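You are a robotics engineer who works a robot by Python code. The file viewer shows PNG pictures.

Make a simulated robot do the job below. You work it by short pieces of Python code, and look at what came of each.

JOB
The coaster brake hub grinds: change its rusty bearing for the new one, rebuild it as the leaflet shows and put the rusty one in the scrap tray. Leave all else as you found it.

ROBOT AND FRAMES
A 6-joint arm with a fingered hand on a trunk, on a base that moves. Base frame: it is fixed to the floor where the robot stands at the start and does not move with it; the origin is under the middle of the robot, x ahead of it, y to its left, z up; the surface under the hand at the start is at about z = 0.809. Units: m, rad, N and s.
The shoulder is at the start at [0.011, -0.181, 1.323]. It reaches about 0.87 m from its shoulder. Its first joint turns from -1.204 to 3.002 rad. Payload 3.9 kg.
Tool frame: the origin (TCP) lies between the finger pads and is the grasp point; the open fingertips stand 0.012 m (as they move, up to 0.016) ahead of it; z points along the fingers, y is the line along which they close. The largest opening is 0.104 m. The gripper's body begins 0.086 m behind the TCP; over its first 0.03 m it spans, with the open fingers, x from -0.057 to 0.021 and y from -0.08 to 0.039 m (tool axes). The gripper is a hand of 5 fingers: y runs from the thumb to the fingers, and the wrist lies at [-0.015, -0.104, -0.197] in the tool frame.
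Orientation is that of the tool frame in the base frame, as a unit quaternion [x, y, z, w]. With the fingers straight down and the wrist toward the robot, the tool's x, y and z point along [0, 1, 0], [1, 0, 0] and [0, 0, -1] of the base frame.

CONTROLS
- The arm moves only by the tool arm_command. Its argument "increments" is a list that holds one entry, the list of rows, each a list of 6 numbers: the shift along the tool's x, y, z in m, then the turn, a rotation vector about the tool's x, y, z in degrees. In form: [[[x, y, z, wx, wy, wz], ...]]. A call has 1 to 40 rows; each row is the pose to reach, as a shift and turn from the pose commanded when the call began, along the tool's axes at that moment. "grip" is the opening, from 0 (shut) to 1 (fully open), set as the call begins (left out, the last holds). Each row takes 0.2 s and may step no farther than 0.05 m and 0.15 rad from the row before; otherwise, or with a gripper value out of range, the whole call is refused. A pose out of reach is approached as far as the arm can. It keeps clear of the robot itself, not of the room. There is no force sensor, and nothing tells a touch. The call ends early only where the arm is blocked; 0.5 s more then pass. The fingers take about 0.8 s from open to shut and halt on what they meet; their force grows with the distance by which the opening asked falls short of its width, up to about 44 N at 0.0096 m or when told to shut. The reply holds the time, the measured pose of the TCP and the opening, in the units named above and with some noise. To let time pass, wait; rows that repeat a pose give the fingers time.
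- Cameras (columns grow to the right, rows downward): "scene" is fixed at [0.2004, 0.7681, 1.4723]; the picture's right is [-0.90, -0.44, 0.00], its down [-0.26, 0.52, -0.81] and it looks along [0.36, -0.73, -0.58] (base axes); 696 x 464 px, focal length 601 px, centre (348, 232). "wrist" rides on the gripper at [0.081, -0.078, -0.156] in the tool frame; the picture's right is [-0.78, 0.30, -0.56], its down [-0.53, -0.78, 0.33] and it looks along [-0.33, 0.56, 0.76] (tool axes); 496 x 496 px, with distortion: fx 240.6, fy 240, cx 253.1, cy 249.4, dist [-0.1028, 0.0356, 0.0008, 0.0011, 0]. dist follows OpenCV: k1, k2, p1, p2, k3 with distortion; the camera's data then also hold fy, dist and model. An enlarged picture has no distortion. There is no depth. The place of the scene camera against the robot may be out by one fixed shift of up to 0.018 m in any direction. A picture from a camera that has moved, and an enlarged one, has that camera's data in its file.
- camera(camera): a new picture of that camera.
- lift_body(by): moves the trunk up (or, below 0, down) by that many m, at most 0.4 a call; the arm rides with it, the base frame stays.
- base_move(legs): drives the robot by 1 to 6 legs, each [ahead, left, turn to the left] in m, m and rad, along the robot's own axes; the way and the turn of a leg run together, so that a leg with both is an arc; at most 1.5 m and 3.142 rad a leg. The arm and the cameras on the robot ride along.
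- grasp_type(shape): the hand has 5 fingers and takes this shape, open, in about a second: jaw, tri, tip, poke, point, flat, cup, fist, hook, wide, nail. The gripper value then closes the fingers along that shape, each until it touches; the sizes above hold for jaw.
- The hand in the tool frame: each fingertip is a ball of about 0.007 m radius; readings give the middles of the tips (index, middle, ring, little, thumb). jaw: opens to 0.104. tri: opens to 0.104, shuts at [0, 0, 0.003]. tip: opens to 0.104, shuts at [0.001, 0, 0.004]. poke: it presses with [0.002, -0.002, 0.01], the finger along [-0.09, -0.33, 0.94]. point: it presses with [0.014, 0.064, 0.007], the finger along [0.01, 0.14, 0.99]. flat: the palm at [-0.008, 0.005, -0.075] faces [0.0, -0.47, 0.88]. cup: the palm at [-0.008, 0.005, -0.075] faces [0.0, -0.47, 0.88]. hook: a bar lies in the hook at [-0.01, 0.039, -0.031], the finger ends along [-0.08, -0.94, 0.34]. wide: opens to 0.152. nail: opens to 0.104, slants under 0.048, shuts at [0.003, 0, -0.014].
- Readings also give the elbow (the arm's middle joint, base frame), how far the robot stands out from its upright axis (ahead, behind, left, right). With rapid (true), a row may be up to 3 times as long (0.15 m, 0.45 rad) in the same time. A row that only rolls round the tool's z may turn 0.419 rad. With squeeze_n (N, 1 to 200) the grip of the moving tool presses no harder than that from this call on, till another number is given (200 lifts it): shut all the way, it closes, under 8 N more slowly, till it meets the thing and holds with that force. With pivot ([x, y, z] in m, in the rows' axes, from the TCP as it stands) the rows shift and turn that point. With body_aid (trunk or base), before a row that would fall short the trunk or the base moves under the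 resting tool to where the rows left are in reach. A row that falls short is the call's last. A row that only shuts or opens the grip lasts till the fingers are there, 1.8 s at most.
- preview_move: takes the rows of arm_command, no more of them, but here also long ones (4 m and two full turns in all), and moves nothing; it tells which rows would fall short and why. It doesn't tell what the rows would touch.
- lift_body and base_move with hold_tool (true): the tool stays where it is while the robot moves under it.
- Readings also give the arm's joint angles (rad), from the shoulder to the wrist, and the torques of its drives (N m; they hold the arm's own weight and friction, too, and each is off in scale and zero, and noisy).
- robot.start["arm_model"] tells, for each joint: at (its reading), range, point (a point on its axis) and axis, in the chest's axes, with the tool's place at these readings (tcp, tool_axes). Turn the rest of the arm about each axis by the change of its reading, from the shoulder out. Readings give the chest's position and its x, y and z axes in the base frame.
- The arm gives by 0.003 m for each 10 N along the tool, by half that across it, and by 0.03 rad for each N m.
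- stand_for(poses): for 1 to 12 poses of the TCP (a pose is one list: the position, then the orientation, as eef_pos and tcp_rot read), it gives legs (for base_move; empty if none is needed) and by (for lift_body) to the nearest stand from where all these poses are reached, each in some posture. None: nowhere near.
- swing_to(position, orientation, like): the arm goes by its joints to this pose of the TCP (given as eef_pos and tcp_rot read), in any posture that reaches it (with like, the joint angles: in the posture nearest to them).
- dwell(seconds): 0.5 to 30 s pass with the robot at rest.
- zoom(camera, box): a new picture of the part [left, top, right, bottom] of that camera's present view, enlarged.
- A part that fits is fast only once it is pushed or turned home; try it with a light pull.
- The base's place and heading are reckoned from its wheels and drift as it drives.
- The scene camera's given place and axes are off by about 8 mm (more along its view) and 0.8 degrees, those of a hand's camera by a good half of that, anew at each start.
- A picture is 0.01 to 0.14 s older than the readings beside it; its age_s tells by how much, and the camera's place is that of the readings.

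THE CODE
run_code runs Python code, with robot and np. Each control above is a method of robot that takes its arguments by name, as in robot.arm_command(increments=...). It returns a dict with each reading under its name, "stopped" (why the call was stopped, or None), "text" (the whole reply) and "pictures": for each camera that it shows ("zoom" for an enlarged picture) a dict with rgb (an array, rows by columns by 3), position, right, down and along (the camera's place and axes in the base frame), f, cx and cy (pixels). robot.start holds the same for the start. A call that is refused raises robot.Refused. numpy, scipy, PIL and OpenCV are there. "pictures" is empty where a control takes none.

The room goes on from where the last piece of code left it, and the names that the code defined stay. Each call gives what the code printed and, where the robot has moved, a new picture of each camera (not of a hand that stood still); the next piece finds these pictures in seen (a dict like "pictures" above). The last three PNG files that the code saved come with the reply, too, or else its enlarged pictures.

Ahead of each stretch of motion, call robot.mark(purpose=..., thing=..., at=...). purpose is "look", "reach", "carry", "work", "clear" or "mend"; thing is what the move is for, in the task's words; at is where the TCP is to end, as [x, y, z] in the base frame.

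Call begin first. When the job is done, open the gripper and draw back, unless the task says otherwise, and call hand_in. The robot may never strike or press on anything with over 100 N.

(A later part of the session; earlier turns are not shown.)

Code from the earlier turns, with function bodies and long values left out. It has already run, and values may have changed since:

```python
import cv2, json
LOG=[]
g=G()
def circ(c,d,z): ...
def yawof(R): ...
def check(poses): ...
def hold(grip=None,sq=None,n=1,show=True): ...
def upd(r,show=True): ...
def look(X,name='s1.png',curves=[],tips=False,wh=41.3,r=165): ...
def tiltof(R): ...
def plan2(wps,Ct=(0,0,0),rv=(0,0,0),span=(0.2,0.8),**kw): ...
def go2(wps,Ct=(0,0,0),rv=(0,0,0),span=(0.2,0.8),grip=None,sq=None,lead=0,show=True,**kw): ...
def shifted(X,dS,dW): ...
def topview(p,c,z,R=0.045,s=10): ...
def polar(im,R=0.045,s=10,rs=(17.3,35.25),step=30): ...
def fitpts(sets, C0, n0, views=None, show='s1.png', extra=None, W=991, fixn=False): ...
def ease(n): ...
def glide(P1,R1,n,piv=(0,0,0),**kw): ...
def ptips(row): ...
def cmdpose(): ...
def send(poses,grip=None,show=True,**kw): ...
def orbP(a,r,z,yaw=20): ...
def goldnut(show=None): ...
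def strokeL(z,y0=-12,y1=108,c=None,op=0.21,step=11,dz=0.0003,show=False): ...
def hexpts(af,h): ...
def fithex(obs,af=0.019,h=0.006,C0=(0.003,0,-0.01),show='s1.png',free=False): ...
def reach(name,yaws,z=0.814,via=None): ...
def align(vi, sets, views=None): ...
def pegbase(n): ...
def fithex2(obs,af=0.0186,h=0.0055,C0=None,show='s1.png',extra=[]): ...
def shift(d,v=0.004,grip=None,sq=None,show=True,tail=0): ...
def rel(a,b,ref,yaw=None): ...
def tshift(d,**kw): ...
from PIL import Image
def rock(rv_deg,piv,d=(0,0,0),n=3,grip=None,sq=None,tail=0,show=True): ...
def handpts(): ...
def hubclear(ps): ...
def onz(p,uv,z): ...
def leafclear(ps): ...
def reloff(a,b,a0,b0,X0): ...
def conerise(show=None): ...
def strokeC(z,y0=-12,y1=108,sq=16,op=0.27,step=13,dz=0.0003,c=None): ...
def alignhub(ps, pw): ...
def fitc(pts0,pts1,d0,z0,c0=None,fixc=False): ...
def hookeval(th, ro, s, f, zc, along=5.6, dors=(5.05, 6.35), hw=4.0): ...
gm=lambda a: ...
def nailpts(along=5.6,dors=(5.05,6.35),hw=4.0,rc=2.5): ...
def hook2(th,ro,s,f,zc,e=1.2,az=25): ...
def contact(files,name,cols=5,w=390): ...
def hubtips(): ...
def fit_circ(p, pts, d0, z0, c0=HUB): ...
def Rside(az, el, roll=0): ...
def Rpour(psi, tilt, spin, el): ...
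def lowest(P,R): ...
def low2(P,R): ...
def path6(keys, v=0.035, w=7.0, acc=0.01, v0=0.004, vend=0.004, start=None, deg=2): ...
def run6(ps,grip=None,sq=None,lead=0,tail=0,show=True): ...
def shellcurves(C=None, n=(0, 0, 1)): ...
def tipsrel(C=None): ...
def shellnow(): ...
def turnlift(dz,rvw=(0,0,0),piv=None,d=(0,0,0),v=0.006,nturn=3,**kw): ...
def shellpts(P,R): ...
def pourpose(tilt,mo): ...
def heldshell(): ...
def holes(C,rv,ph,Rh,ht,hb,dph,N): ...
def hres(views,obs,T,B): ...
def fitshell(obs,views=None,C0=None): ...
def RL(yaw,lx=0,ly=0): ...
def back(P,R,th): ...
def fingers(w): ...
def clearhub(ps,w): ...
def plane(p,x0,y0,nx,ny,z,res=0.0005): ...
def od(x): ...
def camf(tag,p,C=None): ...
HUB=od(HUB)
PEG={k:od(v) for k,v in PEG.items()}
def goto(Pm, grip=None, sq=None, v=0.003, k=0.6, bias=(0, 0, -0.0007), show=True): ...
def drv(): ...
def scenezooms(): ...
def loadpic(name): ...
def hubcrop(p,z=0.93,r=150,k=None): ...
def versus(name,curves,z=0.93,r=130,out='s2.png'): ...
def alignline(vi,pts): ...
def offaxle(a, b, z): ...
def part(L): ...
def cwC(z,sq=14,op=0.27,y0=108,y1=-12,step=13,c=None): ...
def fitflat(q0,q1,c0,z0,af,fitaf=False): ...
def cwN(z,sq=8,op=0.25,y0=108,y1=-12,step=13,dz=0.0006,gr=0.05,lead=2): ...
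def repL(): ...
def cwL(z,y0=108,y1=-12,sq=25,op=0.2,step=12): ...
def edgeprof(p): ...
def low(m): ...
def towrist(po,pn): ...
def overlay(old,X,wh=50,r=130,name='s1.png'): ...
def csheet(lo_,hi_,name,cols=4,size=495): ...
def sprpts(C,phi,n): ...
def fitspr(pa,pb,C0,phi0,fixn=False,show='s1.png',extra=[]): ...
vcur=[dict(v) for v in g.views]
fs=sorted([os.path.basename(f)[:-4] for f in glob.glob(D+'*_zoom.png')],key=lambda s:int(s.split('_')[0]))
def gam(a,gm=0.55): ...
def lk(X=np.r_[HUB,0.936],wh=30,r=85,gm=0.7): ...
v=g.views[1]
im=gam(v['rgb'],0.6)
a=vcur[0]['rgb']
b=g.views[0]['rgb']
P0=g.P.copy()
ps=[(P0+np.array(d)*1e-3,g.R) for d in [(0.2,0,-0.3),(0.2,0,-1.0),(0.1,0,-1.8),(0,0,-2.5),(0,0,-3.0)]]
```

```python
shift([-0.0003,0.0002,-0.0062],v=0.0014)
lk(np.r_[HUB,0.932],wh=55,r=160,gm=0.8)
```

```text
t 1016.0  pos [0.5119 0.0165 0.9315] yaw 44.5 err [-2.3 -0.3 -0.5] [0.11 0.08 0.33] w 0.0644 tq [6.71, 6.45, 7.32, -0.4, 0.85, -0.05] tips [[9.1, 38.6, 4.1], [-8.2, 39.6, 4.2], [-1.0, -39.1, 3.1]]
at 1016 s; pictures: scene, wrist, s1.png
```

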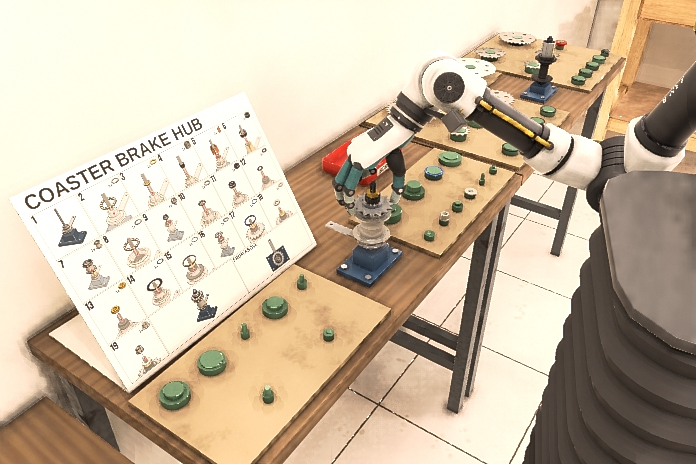

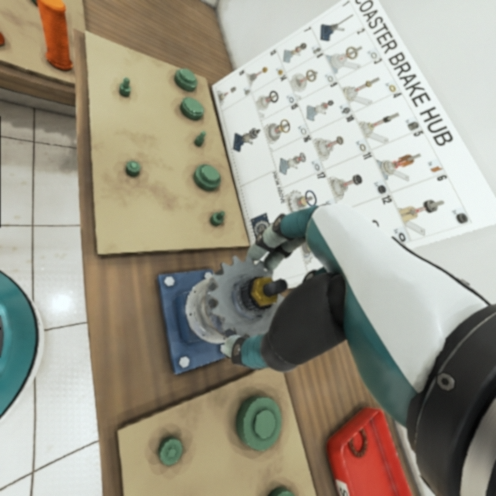

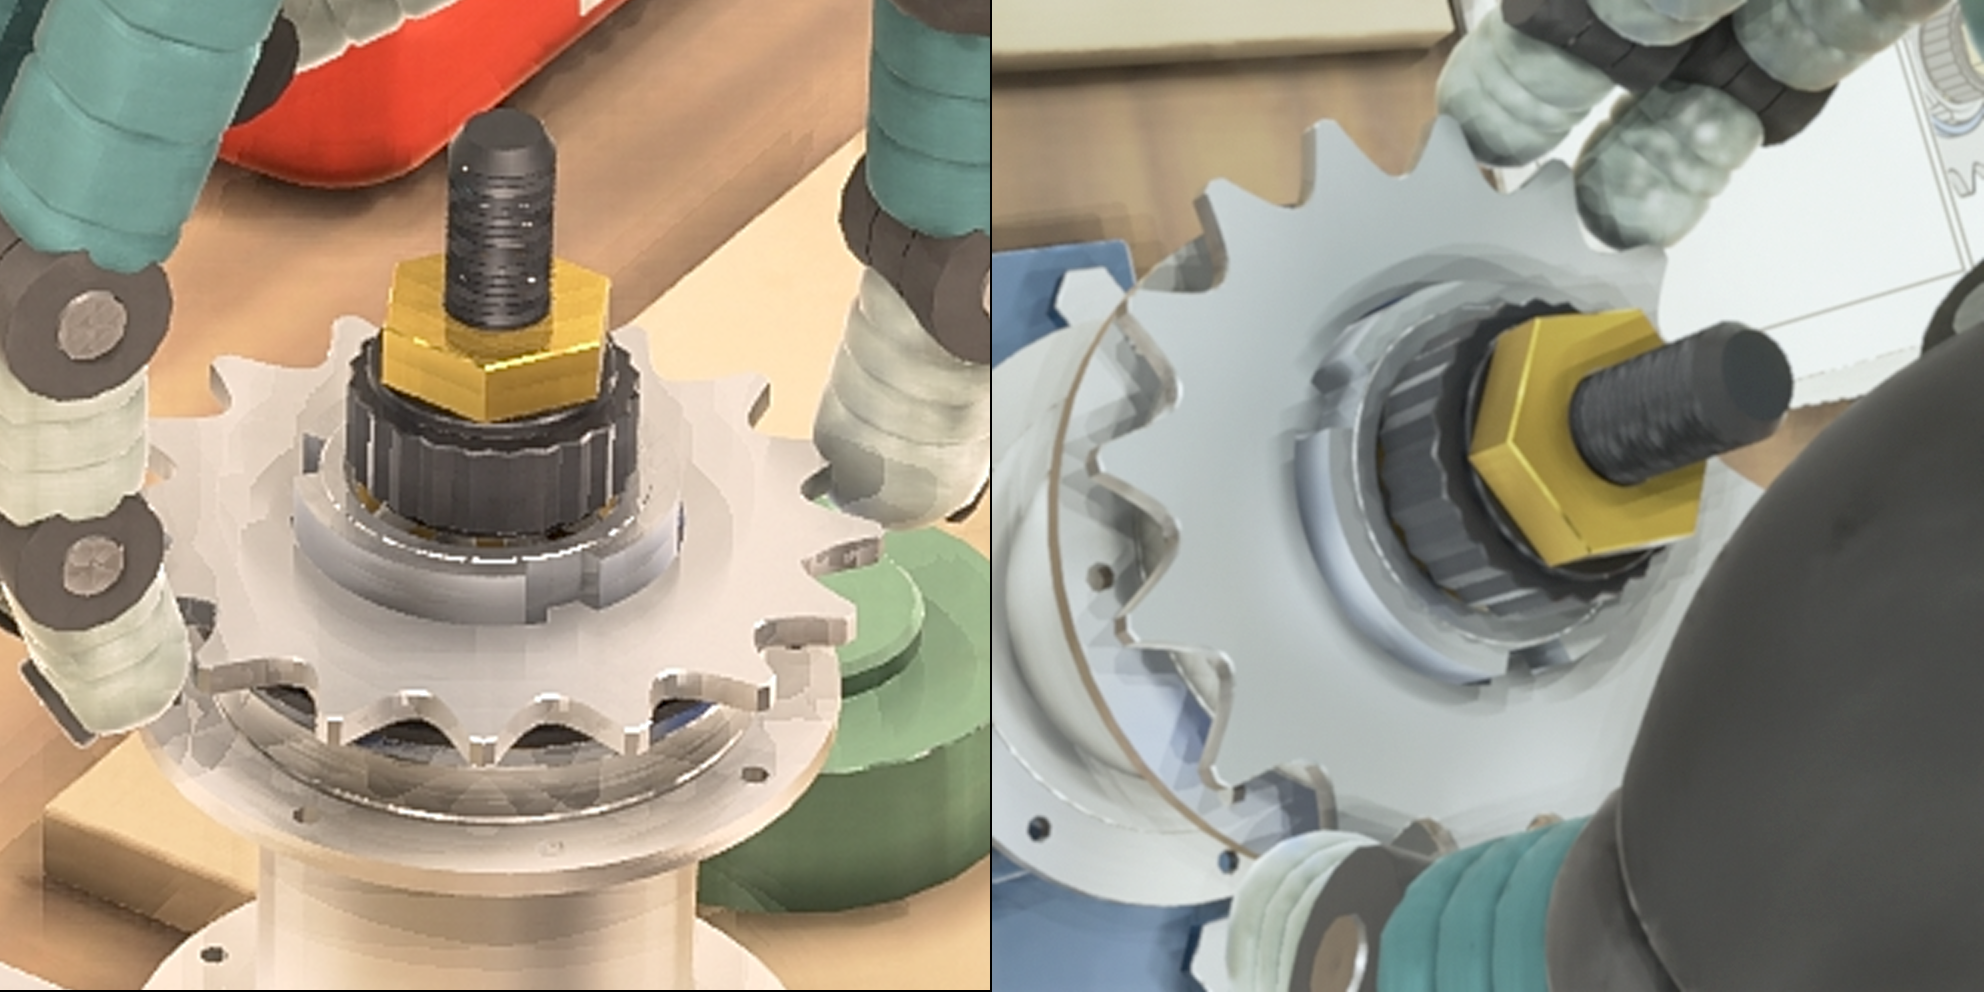

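```python
versus('823_zoom',[circ(HUB,0.0346,0.934),circ(HUB,0.0351,0.9289),circ(HUB,0.0704,0.9289)],z=0.93,r=160)
```

```text
at 1016 s; pictures: s2.png
```

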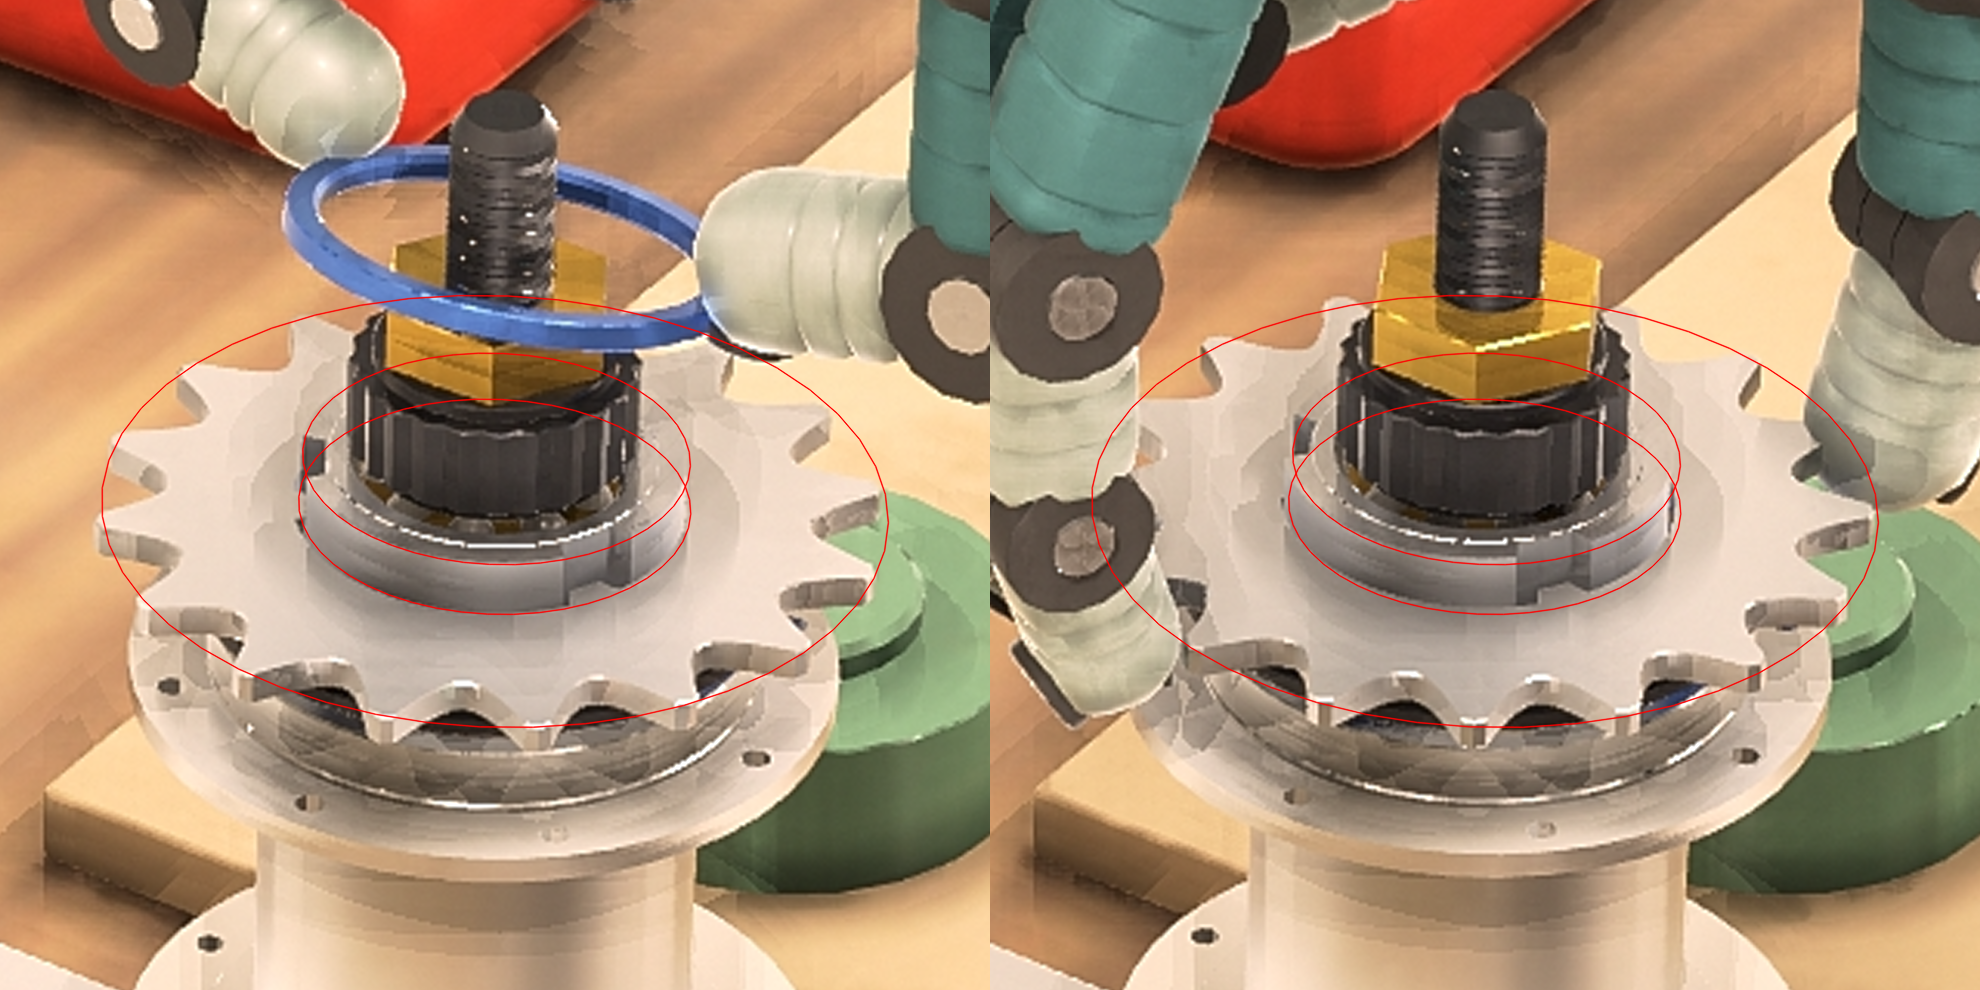

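```python
def showlog(a,b):
    for i in range(a,b):
        L=LOG[i]
        if 'cmd' not in L:continue
        P,R=L['cmd'];print(i,L['time_s'],L['shape'],'cmd',P.round(4),'meas',L['cam'][0].round(4),'yaw %.0f'%yawof(R),'lean',np.degrees(tiltof(R)).round(1),'w',L['gripper_width'])
showlog(470,503)
idx=[i for i,L in enumerate(LOG) if 'cmd' in L and L['cmd'][0][1]<-0.3 and L['cmd'][0][1]>-0.34 and L['cmd'][0][2]<0.83];print(idx)
showlog(idx[0]-12,idx[-1]+2) if idx[-1]-idx[0]<20 else showlog(idx[0]-12,idx[0]+6)
```

```text
470 968.8 nail cmd [0.5148 0.0157 0.9303] meas [0.5135 0.0149 0.931 ] yaw 55 lean [0.7 6.3 0. ] w 0.048
471 969.7 nail cmd [0.514  0.0155 0.9271] meas [0.5117 0.0148 0.9278] yaw 55 lean [0.7 6.3 0. ] w 0.048
472 970.8 nail cmd [0.5145 0.0156 0.9237] meas [0.5104 0.0159 0.9239] yaw 55 lean [0.7 6.3 0. ] w 0.048
473 971.6 nail cmd [0.5145 0.0156 0.9201] meas [0.513  0.0162 0.9217] yaw 55 lean [0.7 6.3 0. ] w 0.048
474 972.6 nail cmd [0.5145 0.0156 0.9201] meas [0.5132 0.0159 0.9215] yaw 55 lean [0.7 6.3 0. ] w 0.0518
475 974.1 nail cmd [ 0.5213 -0.0453  0.9698] meas [ 0.5189 -0.0465  0.9703] yaw 36 lean [0.7 6.3 0. ] w 0.0526
476 978.1 nail cmd [ 0.5025 -0.3918  0.8233] meas [ 0.5024 -0.3913  0.823 ] yaw -10 lean [-1.8  7.  -0.1] w 0.0424
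477 979.3 nail cmd [ 0.5015 -0.394   0.8143] meas [ 0.5009 -0.3926  0.8147] yaw -10 lean [-1.8  7.  -0.1] w 0.0424
478 979.6 nail cmd [ 0.5015 -0.3937  0.8137] meas [ 0.5008 -0.3925  0.8147] yaw -10 lean [-1.8  7.  -0.1] w 0.0424
479 980.8 nail cmd [ 0.5015 -0.3937  0.8137] meas [ 0.5001 -0.3931  0.8154] yaw -10 lean [-1.8  7.  -0.1] w 0.0357
480 981.8 nail cmd [ 0.5015 -0.3937  0.8257] meas [ 0.5014 -0.3942  0.8247] yaw -10 lean [-1.8  7.  -0.1] w 0.0351
481 988.5 nail cmd [0.515  0.0153 0.9317] meas [0.5137 0.016  0.9304] yaw 55 lean [-1.9  7.1 -0.1] w 0.0346
482 989.6 nail cmd [0.5144 0.0148 0.9275] meas [0.514  0.0145 0.9273] yaw 55 lean [-1.9  7.1 -0.1] w 0.0345
483 990.7 nail cmd [0.5149 0.015  0.9241] meas [0.5138 0.015  0.9248] yaw 55 lean [-1.9  7.1 -0.1] w 0.0345
484 991.8 nail cmd [0.5149 0.015  0.9197] meas [0.5127 0.0154 0.9221] yaw 55 lean [-1.9  7.1 -0.1] w 0.0345
485 993.2 nail cmd [0.5149 0.015  0.9197] meas [0.513  0.0157 0.9218] yaw 55 lean [-1.9  7.1 -0.1] w 0.0428
486 995.8 nail cmd [ 0.5401 -0.1242  0.862 ] meas [ 0.5358 -0.1234  0.8602] yaw 49 lean [0. 0. 0.] w 0.0435
487 996.7 tri cmd [ 0.5401 -0.1242  0.862 ] meas [ 0.5356 -0.1232  0.8604] yaw 49 lean [0. 0. 0.] w 0.0964
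488 998.3 tri cmd [ 0.5423 -0.1249  0.833 ] meas [ 0.5387 -0.1261  0.8334] yaw 49 lean [0. 0. 0.] w 0.0777
489 999.0 tri cmd [ 0.5425 -0.1234  0.8322] meas [ 0.5408 -0.1237  0.8313] yaw 49 lean [0. 0. 0.] w 0.0805
490 1000.3 tri cmd [ 0.5425 -0.1234  0.8322] meas [ 0.5408 -0.1239  0.8314] yaw 49 lean [0. 0. 0.] w 0.0695
491 1001.0 tri cmd [ 0.5418 -0.1238  0.8329] meas [ 0.5393 -0.1226  0.8326] yaw 49 lean [0. 0. 0.] w 0.0698
492 1002.4 tri cmd [ 0.5418 -0.1238  0.8329] meas [ 0.5395 -0.1227  0.8331] yaw 49 lean [0. 0. 0.] w 0.0648
493 1003.2 tri cmd [ 0.5418 -0.1238  0.8329] meas [ 0.5394 -0.1228  0.8329] yaw 49 lean [0. 0. 0.] w 0.0642
494 1004.7 tri cmd [ 0.541  -0.1243  0.8419] meas [ 0.539  -0.1253  0.8411] yaw 49 lean [0. 0. 0.] w 0.0642
495 1009.8 tri cmd [0.5136 0.016  0.9555] meas [0.5113 0.0149 0.9561] yaw 44 lean [0. 0. 0.] w 0.0641
496 1010.9 tri cmd [0.5136 0.0163 0.9417] meas [0.5114 0.0153 0.9414] yaw 44 lean [0. 0. 0.] w 0.0642
497 1011.4 tri cmd [0.5134 0.017  0.9414] meas [0.5113 0.0153 0.9417] yaw 44 lean [0. 0. 0.] w 0.0642
498 1012.1 tri cmd [0.5134 0.0177 0.9414] meas [0.5114 0.0172 0.9415] yaw 44 lean [0. 0. 0.] w 0.0642
499 1012.6 tri cmd [0.5137 0.0168 0.9414] meas [0.5106 0.0151 0.9414] yaw 44 lean [0. 0. 0.] w 0.0642
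500 1013.5 tri cmd [0.5145 0.0167 0.9412] meas [0.5111 0.0148 0.941 ] yaw 44 lean [0. 0. 0.] w 0.0642
501 1014.9 tri cmd [0.5145 0.0167 0.9382] meas [0.5129 0.0142 0.9388] yaw 44 lean [0. 0. 0.] w 0.0642
502 1016.0 tri cmd [0.5142 0.0169 0.932 ] meas [0.5119 0.0165 0.9315] yaw 44 lean [0. 0. 0.] w 0.0644
[135, 136, 137]
123 205.6 nail cmd [0.5108 0.0108 0.9218] meas [0.5118 0.0101 0.9222] yaw -10 lean [0. 0. 0.] w 0.0347
124 206.6 nail cmd [0.5116 0.0108 0.9231] meas [0.512  0.0097 0.9238] yaw -10 lean [0. 0. 0.] w 0.0343
125 207.8 nail cmd [0.5116 0.0108 0.9251] meas [0.512  0.0106 0.9243] yaw -10 lean [0. 0. 0.] w 0.0329
126 208.7 nail cmd [0.5116 0.0108 0.9286] meas [0.5124 0.0093 0.9254] yaw -10 lean [0. 0. 0.] w 0.032
127 209.7 nail cmd [0.5116 0.0108 0.9321] meas [0.5124 0.0102 0.9315] yaw -10 lean [0. 0. 0.] w 0.027
128 210.6 nail cmd [0.5116 0.0108 0.9356] meas [0.5138 0.011  0.9328] yaw -10 lean [0. 0. 0.] w 0.0163
129 211.6 nail cmd [0.5116 0.0108 0.9336] meas [0.5109 0.0105 0.933 ] yaw -10 lean [0. 0. 0.] w 0.0432
130 212.3 nail cmd [0.5109 0.0113 0.9232] meas [0.5111 0.0111 0.9235] yaw -10 lean [0. 0. 0.] w 0.0423
131 212.6 nail cmd [0.5109 0.0113 0.9222] meas [0.5111 0.0112 0.9234] yaw -10 lean [0. 0. 0.] w 0.0423
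132 213.8 nail cmd [0.5109 0.0113 0.9222] meas [0.5112 0.0115 0.9233] yaw -10 lean [0. 0. 0.] w 0.0352
133 215.1 nail cmd [0.5109 0.0113 0.9295] meas [0.511  0.0112 0.9299] yaw -10 lean [0. 0. 0.] w 0.0335
134 216.5 nail cmd [0.5107 0.0103 0.947 ] meas [0.5112 0.0104 0.9471] yaw -10 lean [0. 0. 0.] w 0.0332
135 220.5 nail cmd [ 0.5127 -0.3195  0.8225] meas [ 0.512  -0.3209  0.8224] yaw -10 lean [  1.1 -13.6  -0.1] w 0.0324
136 221.4 nail cmd [ 0.5132 -0.3196  0.8157] meas [ 0.513  -0.3179  0.8147] yaw -10 lean [  1.1 -13.6  -0.1] w 0.0324
137 223.4 nail cmd [ 0.5132 -0.3196  0.8157] meas [ 0.5124 -0.3191  0.816 ] yaw -10 lean [  1.1 -13.6  -0.1] w 0.0445
138 226.7 nail cmd [0.5127 0.0159 0.99  ] meas [0.5126 0.0175 0.9906] yaw 21 lean [0. 0. 0.] w 0.0445
at 1016 s; pictures: none, as the robot has not moved
```

```python
R3=PEG['R3']
Rr=RL(-10,-1.8,7)
Cr=np.array([0.0020,-0.0003,-0.0055])
above=np.r_[R3[:2],0.8195]-Rr@Cr+[0,0,0.030]
print(above)
wps=[(g.P[0],g.P[1],0.992,44.2,0.02),(0.528,-0.075,0.997,25),(0.522,-0.27,0.905,-10),(above[0],above[1],above[2],-10,0.02)]
ps=plan2(wps,(0,0,0),np.radians([-1.8,7,0]),span=(0.35,0.9),v=0.04,acc=0.01,blend=0.025)
print(len(ps),check(ps))
robot.mark(purpose='clear',thing='sprocket 16',at=[round(float(x),4) for x in (g.P[0],g.P[1],0.99)])
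hold(0.72,n=2)
robot.mark(purpose='reach',thing='snap ring 17',at=[round(float(x),4) for x in above-[0,0,0.030]])
run6(ps)
upd(robot.grasp_type(shape='nail'))
versus('823_zoom',[circ(HUB,0.0346,0.934),circ(HUB,0.0351,0.9289),circ(HUB,0.0704,0.9289)],z=0.93,r=160)
look(np.r_[R3[:2],0.822],'s1.png',wh=41.3,r=110)
```

```text
[ 0.512  -0.3148  0.8438]
17 None
t 1017.6  pos [0.5121 0.0165 0.9312] yaw 44.5 err [-2.1 -0.4 -0.8] [0.11 0.07 0.34] w 0.0755 tq [7.02, 6.93, 6.92, -0.28, 0.82, -0.08] tips [[8.9, 43.5, 4.3], [-8.2, 44.0, 3.7], [0.6, -44.9, 2.9]]
t 1021.5  pos [ 0.5096 -0.3173  0.843 ] yaw -9.8 err [-2.4 -2.5 -0.8] [-0.09  0.07  0.3 ] w 0.0755 tq [3.57, 20.8, 4.09, -0.84, 0.76, 0.0] tips [[8.9, 43.5, 4.3], [-8.2, 44.0, 3.7], [0.6, -44.9, 2.9]]
t 1022.4  pos [ 0.5112 -0.3161  0.844 ] yaw -9.7 err [-0.8 -1.4  0.2] [-0.09  0.07  0.39] w 0.099 tq [3.26, 21.31, 3.45, -0.75, 0.81, -0.09] tips [[0.0, 59.4, 2.3], [-9.0, -3.9, -46.0], [-0.5, -59.4, 1.7]]
at 1022 s; pictures: scene, wrist, s2.png, s1.png
```

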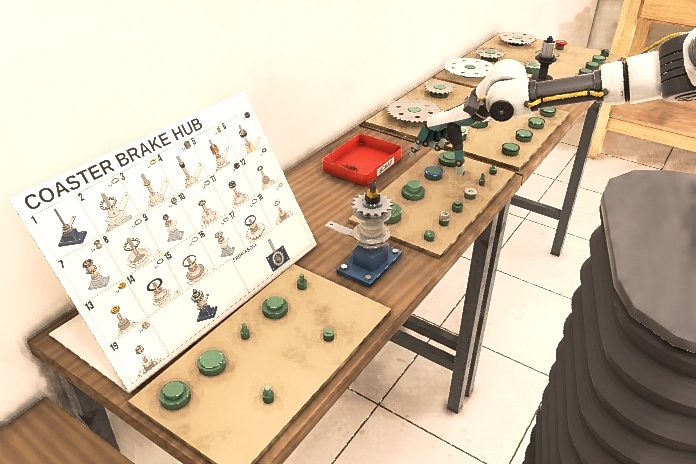

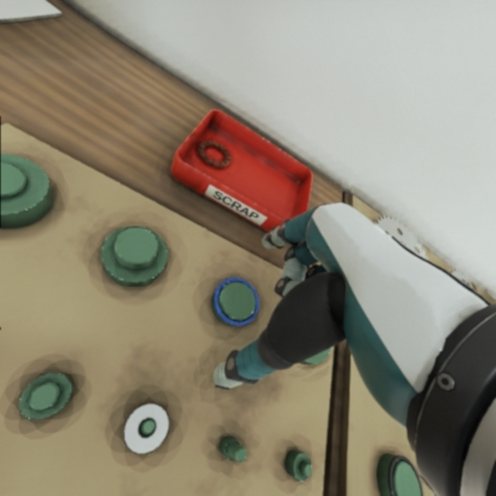

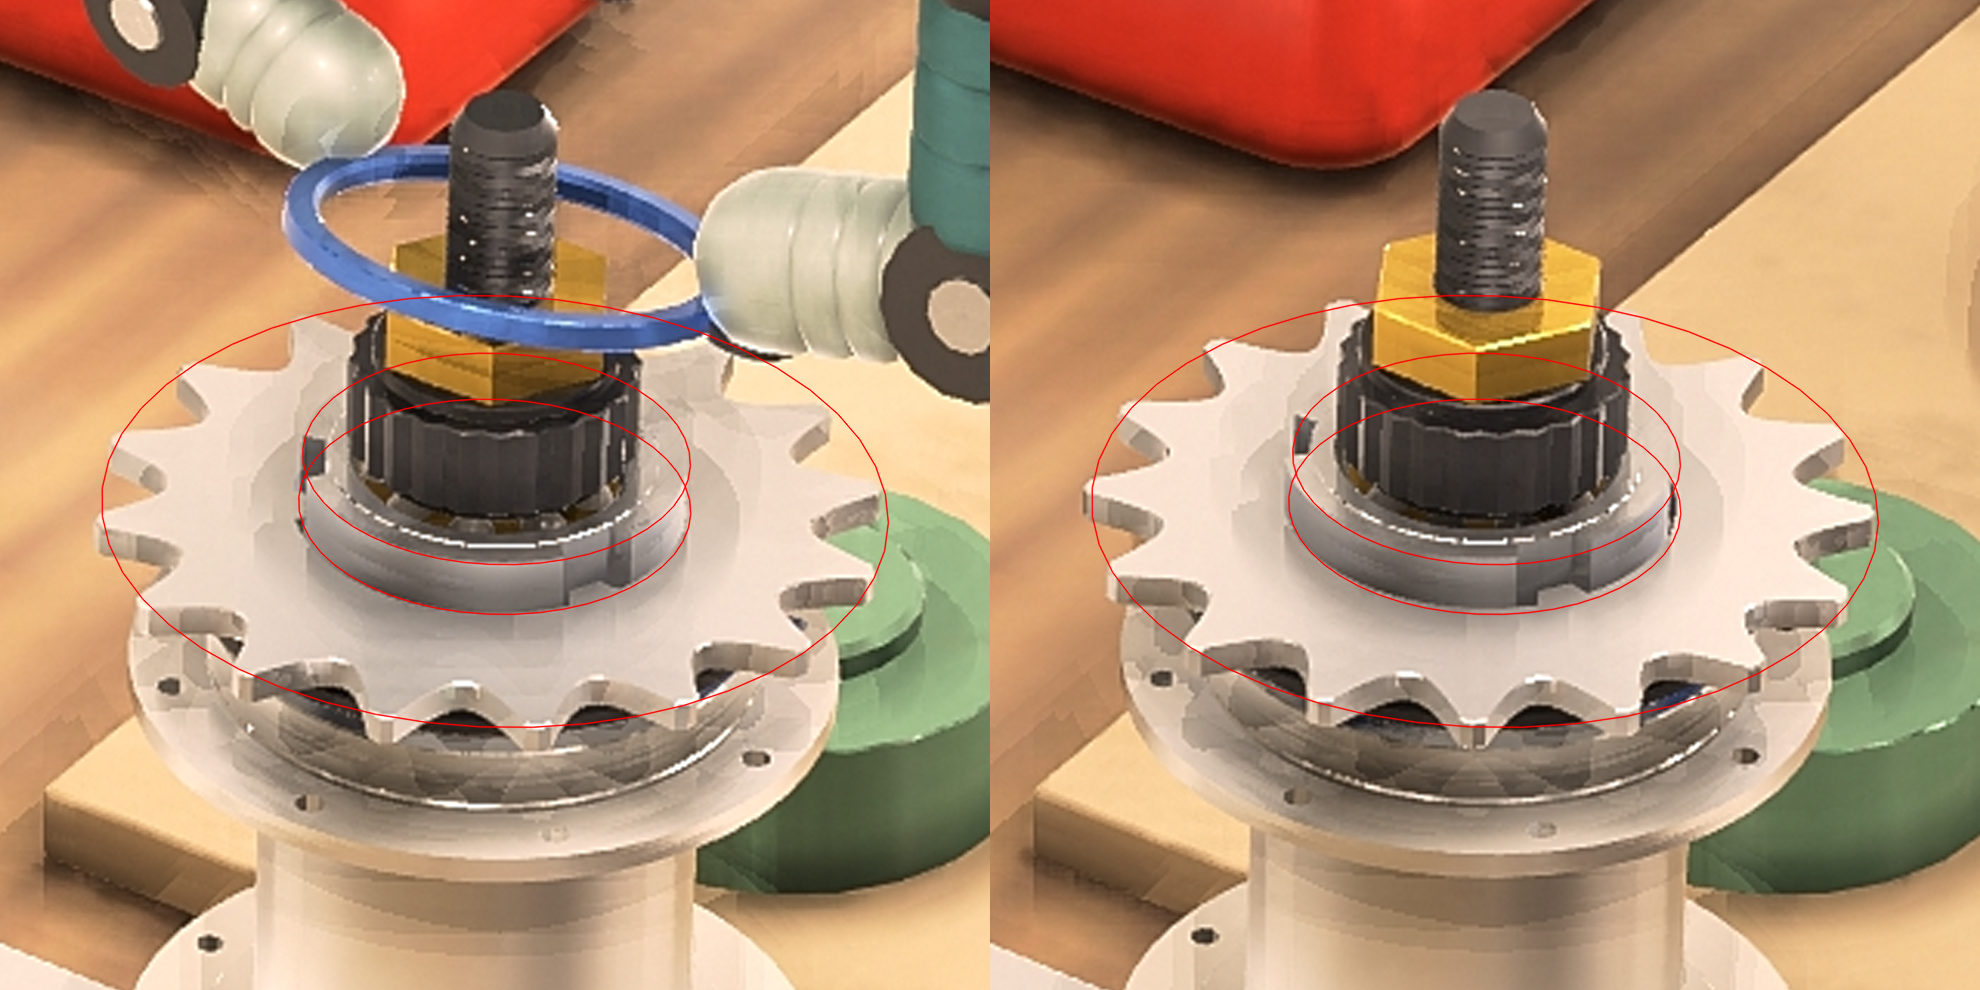

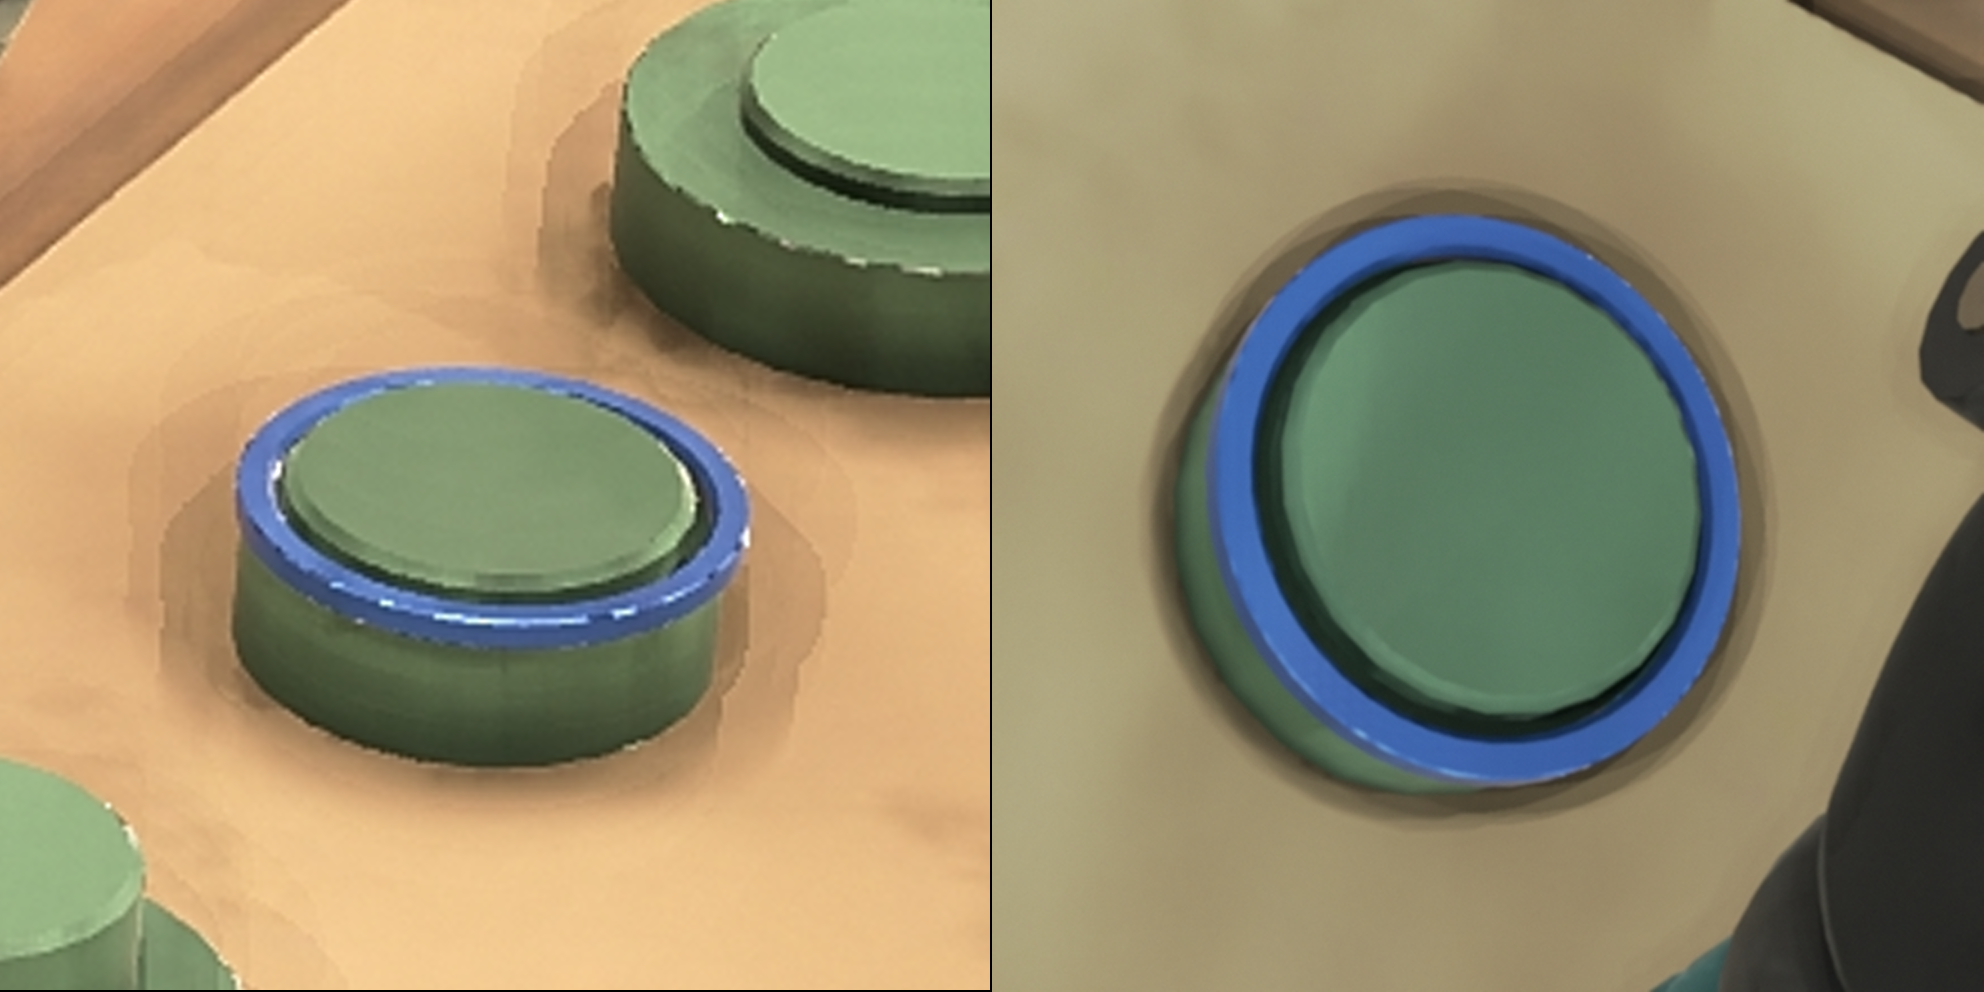

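```python
sets=[(0,0.0405,0,[(237,482),(290,402),(450,365),(600,383),(710,442),(749,515)]),
(1,0.0405,0,[(1450,214),(1580,240),(1680,325),(1735,460),(1735,580),(1680,700),(1590,765),(1490,780),(1280,290)]),
(1,0.035,0,[(1253,470),(1285,330),(1370,265),(1275,600),(1370,705),(1480,741)])]
Cring,n_,rms=fitpts(sets,np.r_[R3[:2],0.822],[0,0,1],fixn=True)
print(Cring,rms,((Cring-g.mP)@g.mR*1e3).round(1))
# spacer pictures
for f in fs[-40:-16]:
    p=loadpic(f);print(f,p['position'].round(4),round(p['f']))
```

```text
[ 0.5115 -0.3126  0.823 ] 0.4590242396844012 [ 1.  -0.9 21.2]
2750_zoom [ 0.4298 -0.3178  0.9773] 1421
2760_zoom [0.2004 0.7681 1.4723] 3605
2762_zoom [ 0.4293 -0.3202  0.9872] 1419
2774_zoom [0.2004 0.7681 1.4723] 3605
2776_zoom [ 0.4156 -0.0173  1.0927] 1301
2781_zoom [0.2004 0.7681 1.4723] 3605
2783_zoom [ 0.416  -0.019   1.0897] 1302
2788_zoom [0.2004 0.7681 1.4723] 3605
2790_zoom [ 0.4157 -0.0185  1.0871] 1301
2797_zoom [0.2004 0.7681 1.4723] 3605
2799_zoom [ 0.4152 -0.0183  1.0842] 1169
2800_zoom [0.2004 0.7681 1.4723] 3605
2802_zoom [0.2004 0.7681 1.4723] 3605
2804_zoom [ 0.4152 -0.0183  1.0842] 1169
2806_zoom [ 0.4152 -0.0183  1.0842] 1265
2807_zoom [0.2004 0.7681 1.4723] 3605
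2819_zoom [0.2004 0.7681 1.4723] 3605
2821_zoom [ 0.4233 -0.13    1.0167] 1158
2827_zoom [0.2004 0.7681 1.4723] 3605
2829_zoom [ 0.4263 -0.1325  0.9896] 969
2836_zoom [0.2004 0.7681 1.4723] 3605
2838_zoom [ 0.4284 -0.1301  0.9877] 968
2845_zoom [0.2004 0.7681 1.4723] 3605
2847_zoom [ 0.4268 -0.1294  0.9891] 968
at 1022 s; pictures: s1.png
```

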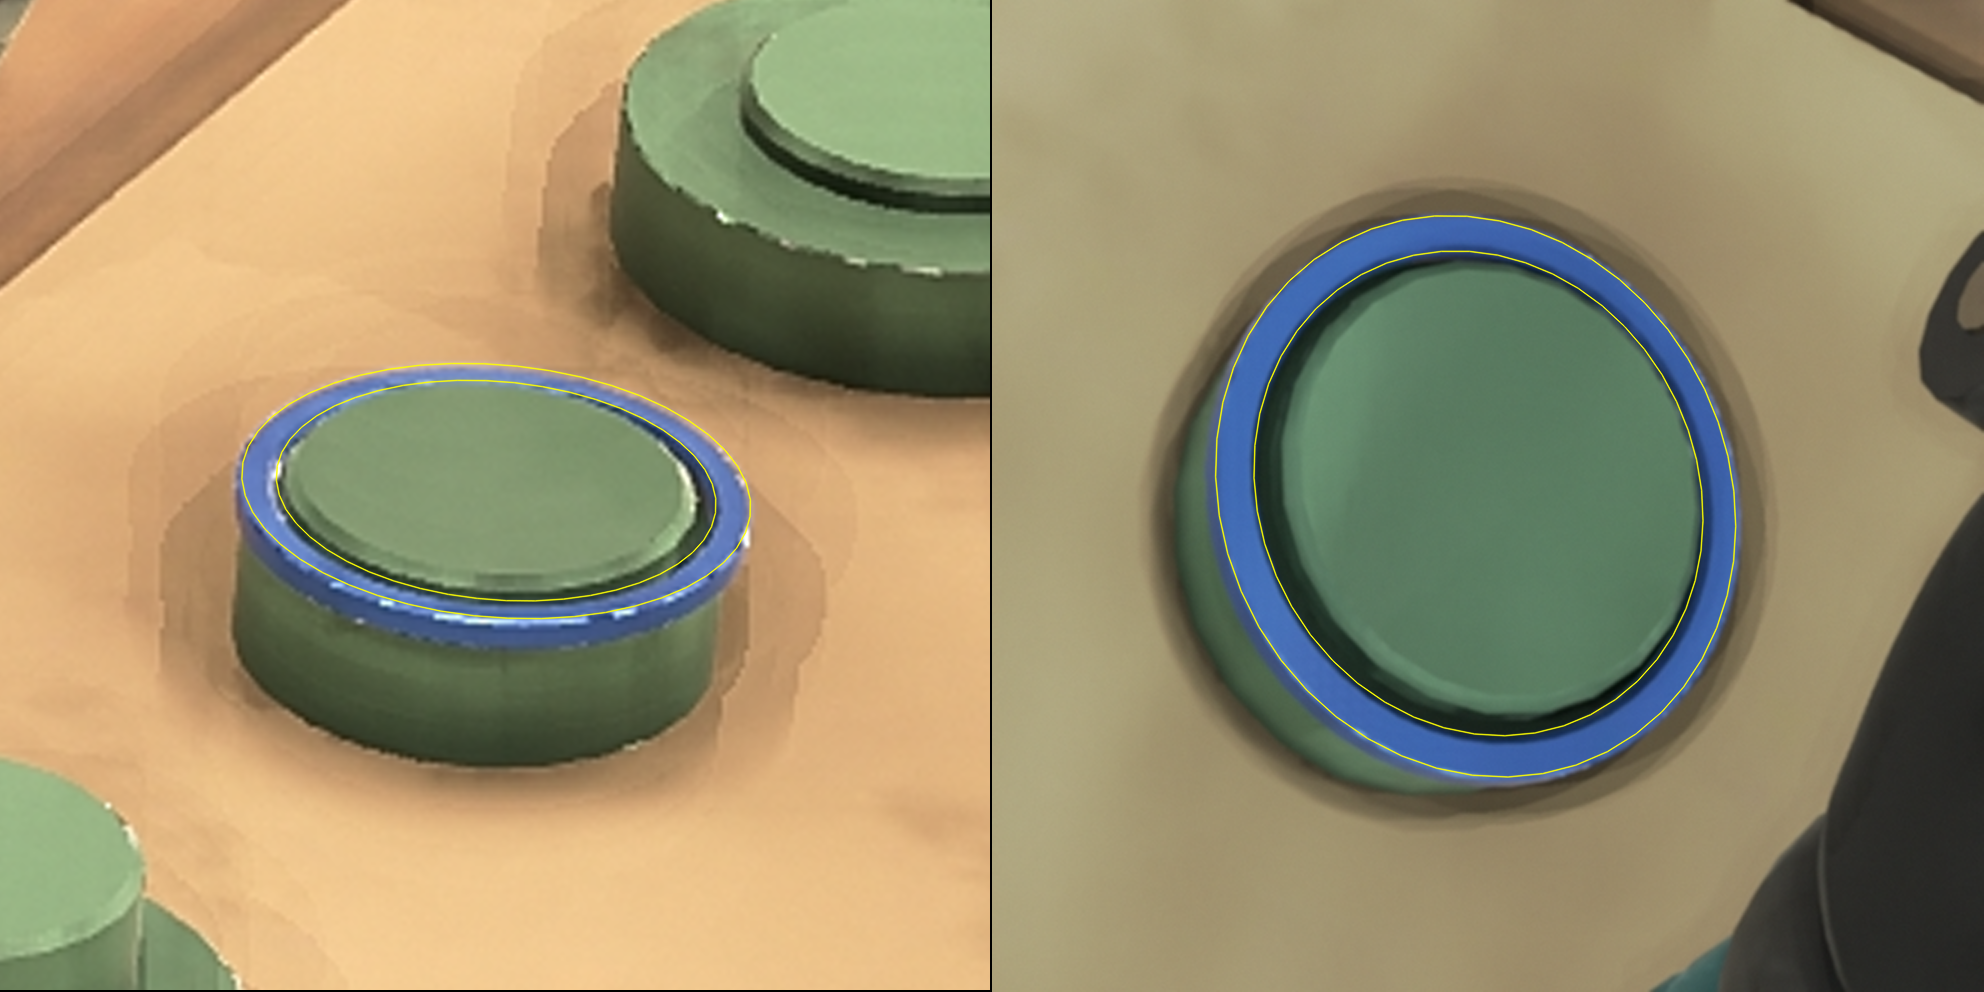

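```python
T=np.array([0.5124,-0.3130,0.8142])
P0=g.P.copy()
ss=[0.06,0.18,0.35,0.53,0.69,0.82,0.92,0.98,1.0]
ps=[(np.r_[P0[:2]+(T-P0)[:2]*min(1,s*1.6),P0[2]+(T-P0)[2]*s],g.R) for s in ss]
send(ps,grip=0.40)
overlay('2750_zoom',np.r_[Cring[:2],0.821],wh=41.3,r=110)
print(((np.r_[Cring[:2],0.8195]-g.mP)@g.mR*1e3).round(1))
```

```text
t 1024.5  pos [ 0.512  -0.3149  0.8153] yaw -9.8 err [-0.4 -1.9  1.1] [-0.07  0.04  0.28] w 0.0416 tq [4.03, 19.97, 3.98, -0.69, 1.02, -0.15] tips [[1.2, 28.0, -14.0], [-8.8, -3.7, -47.0], [1.1, -29.1, -15.1]]
[ 2.6 -0.7 -3.9]
at 1025 s; pictures: scene, wrist, s1.png
```

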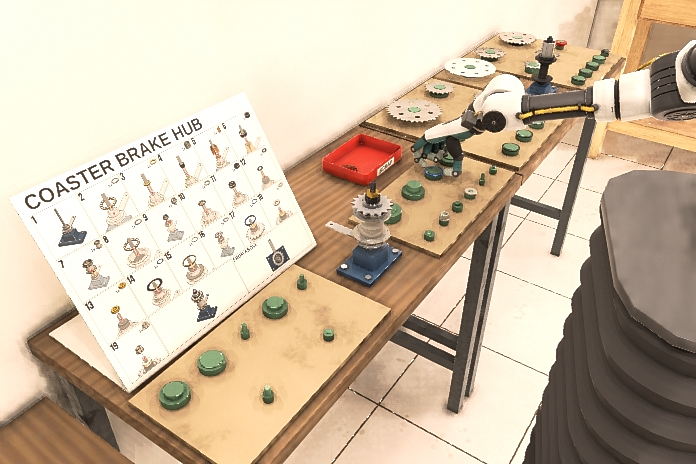

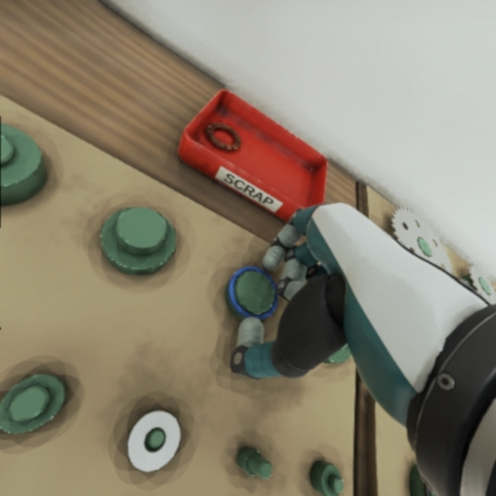

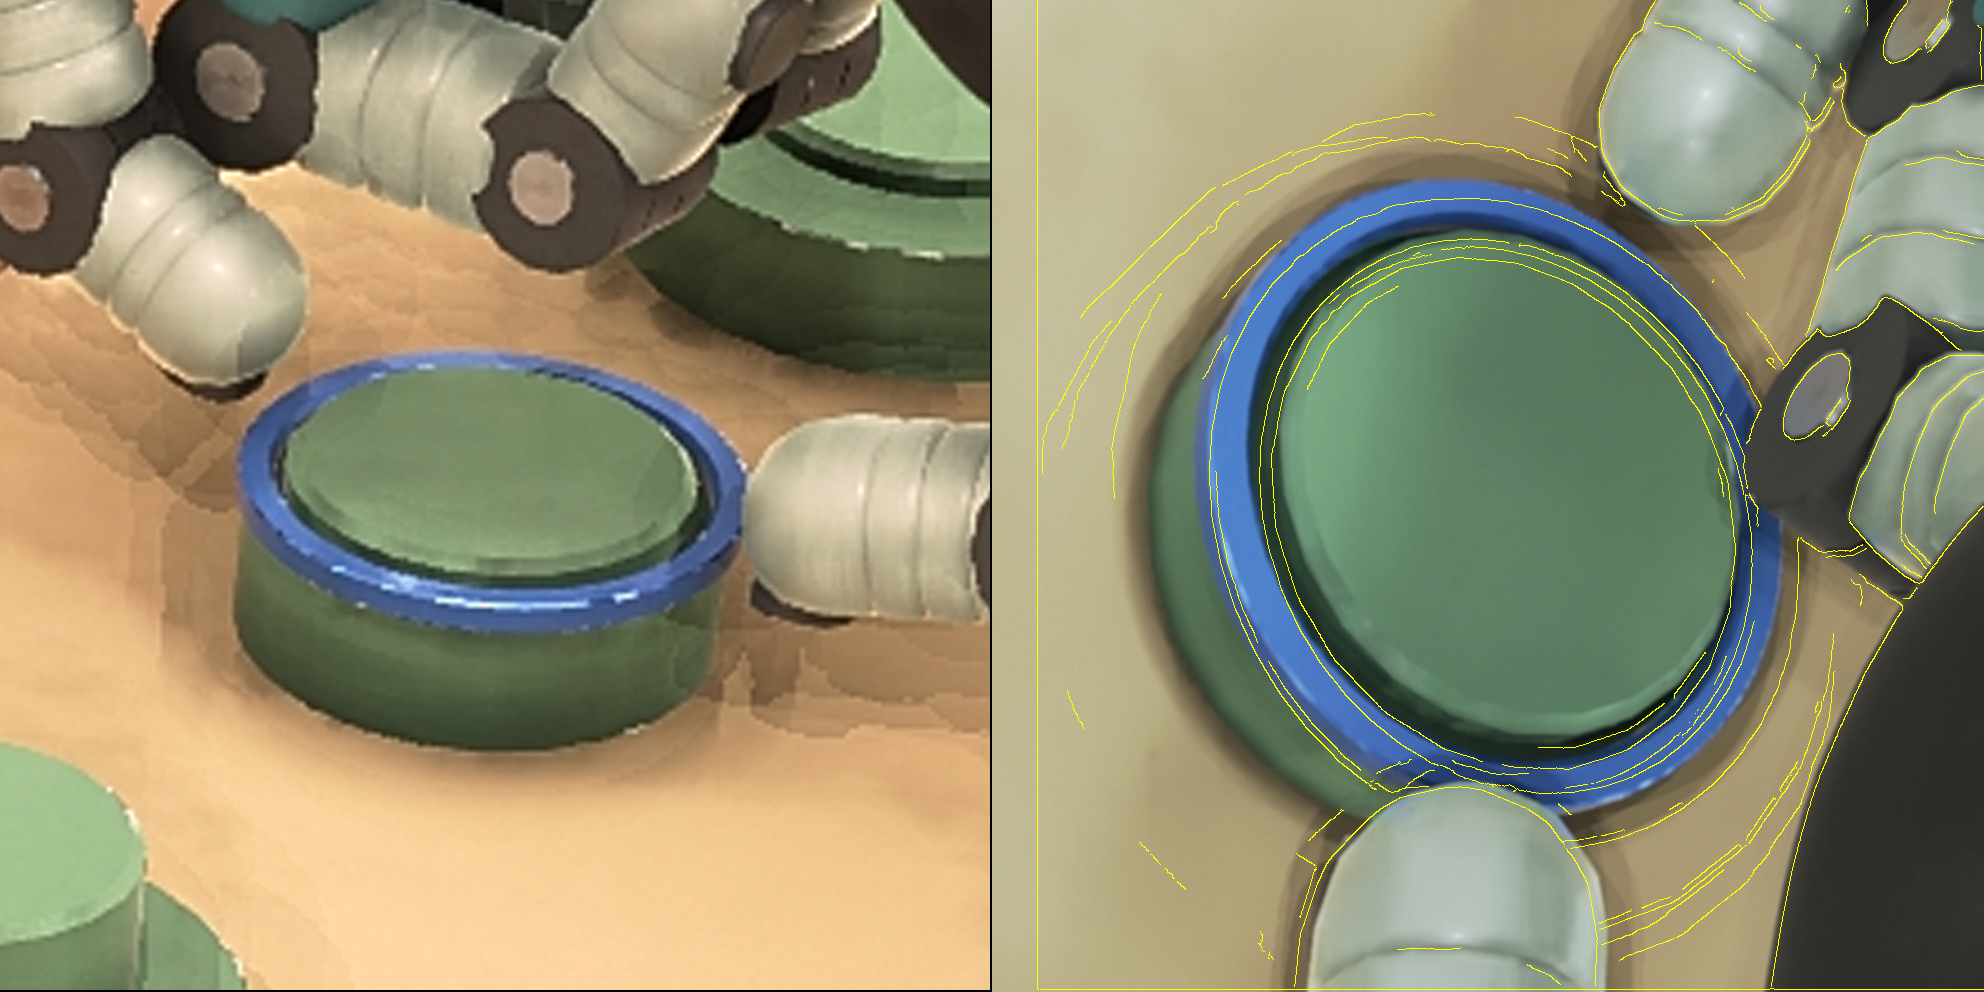

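```python
shift([0,0.0002,-0.0010],v=0.0005)
overlay('2750_zoom',np.r_[Cring[:2],0.821],wh=41.3,r=110)
print(((np.r_[Cring[:2],0.8195]-g.mP)@g.mR*1e3).round(1))
```

```text
t 1025.2  pos [ 0.5123 -0.3137  0.8126] yaw -9.8 err [-0.1 -0.9 -0.6] [-0.05  0.06  0.34] w 0.0416 tq [3.3, 20.55, 4.09, -0.87, 1.04, 0.0] tips [[1.2, 28.0, -14.0], [-8.8, -3.7, -47.0], [1.1, -29.1, -15.1]]
[ 1.8 -0.7 -6.7]
at 1025 s; pictures: scene, wrist, s1.png
```

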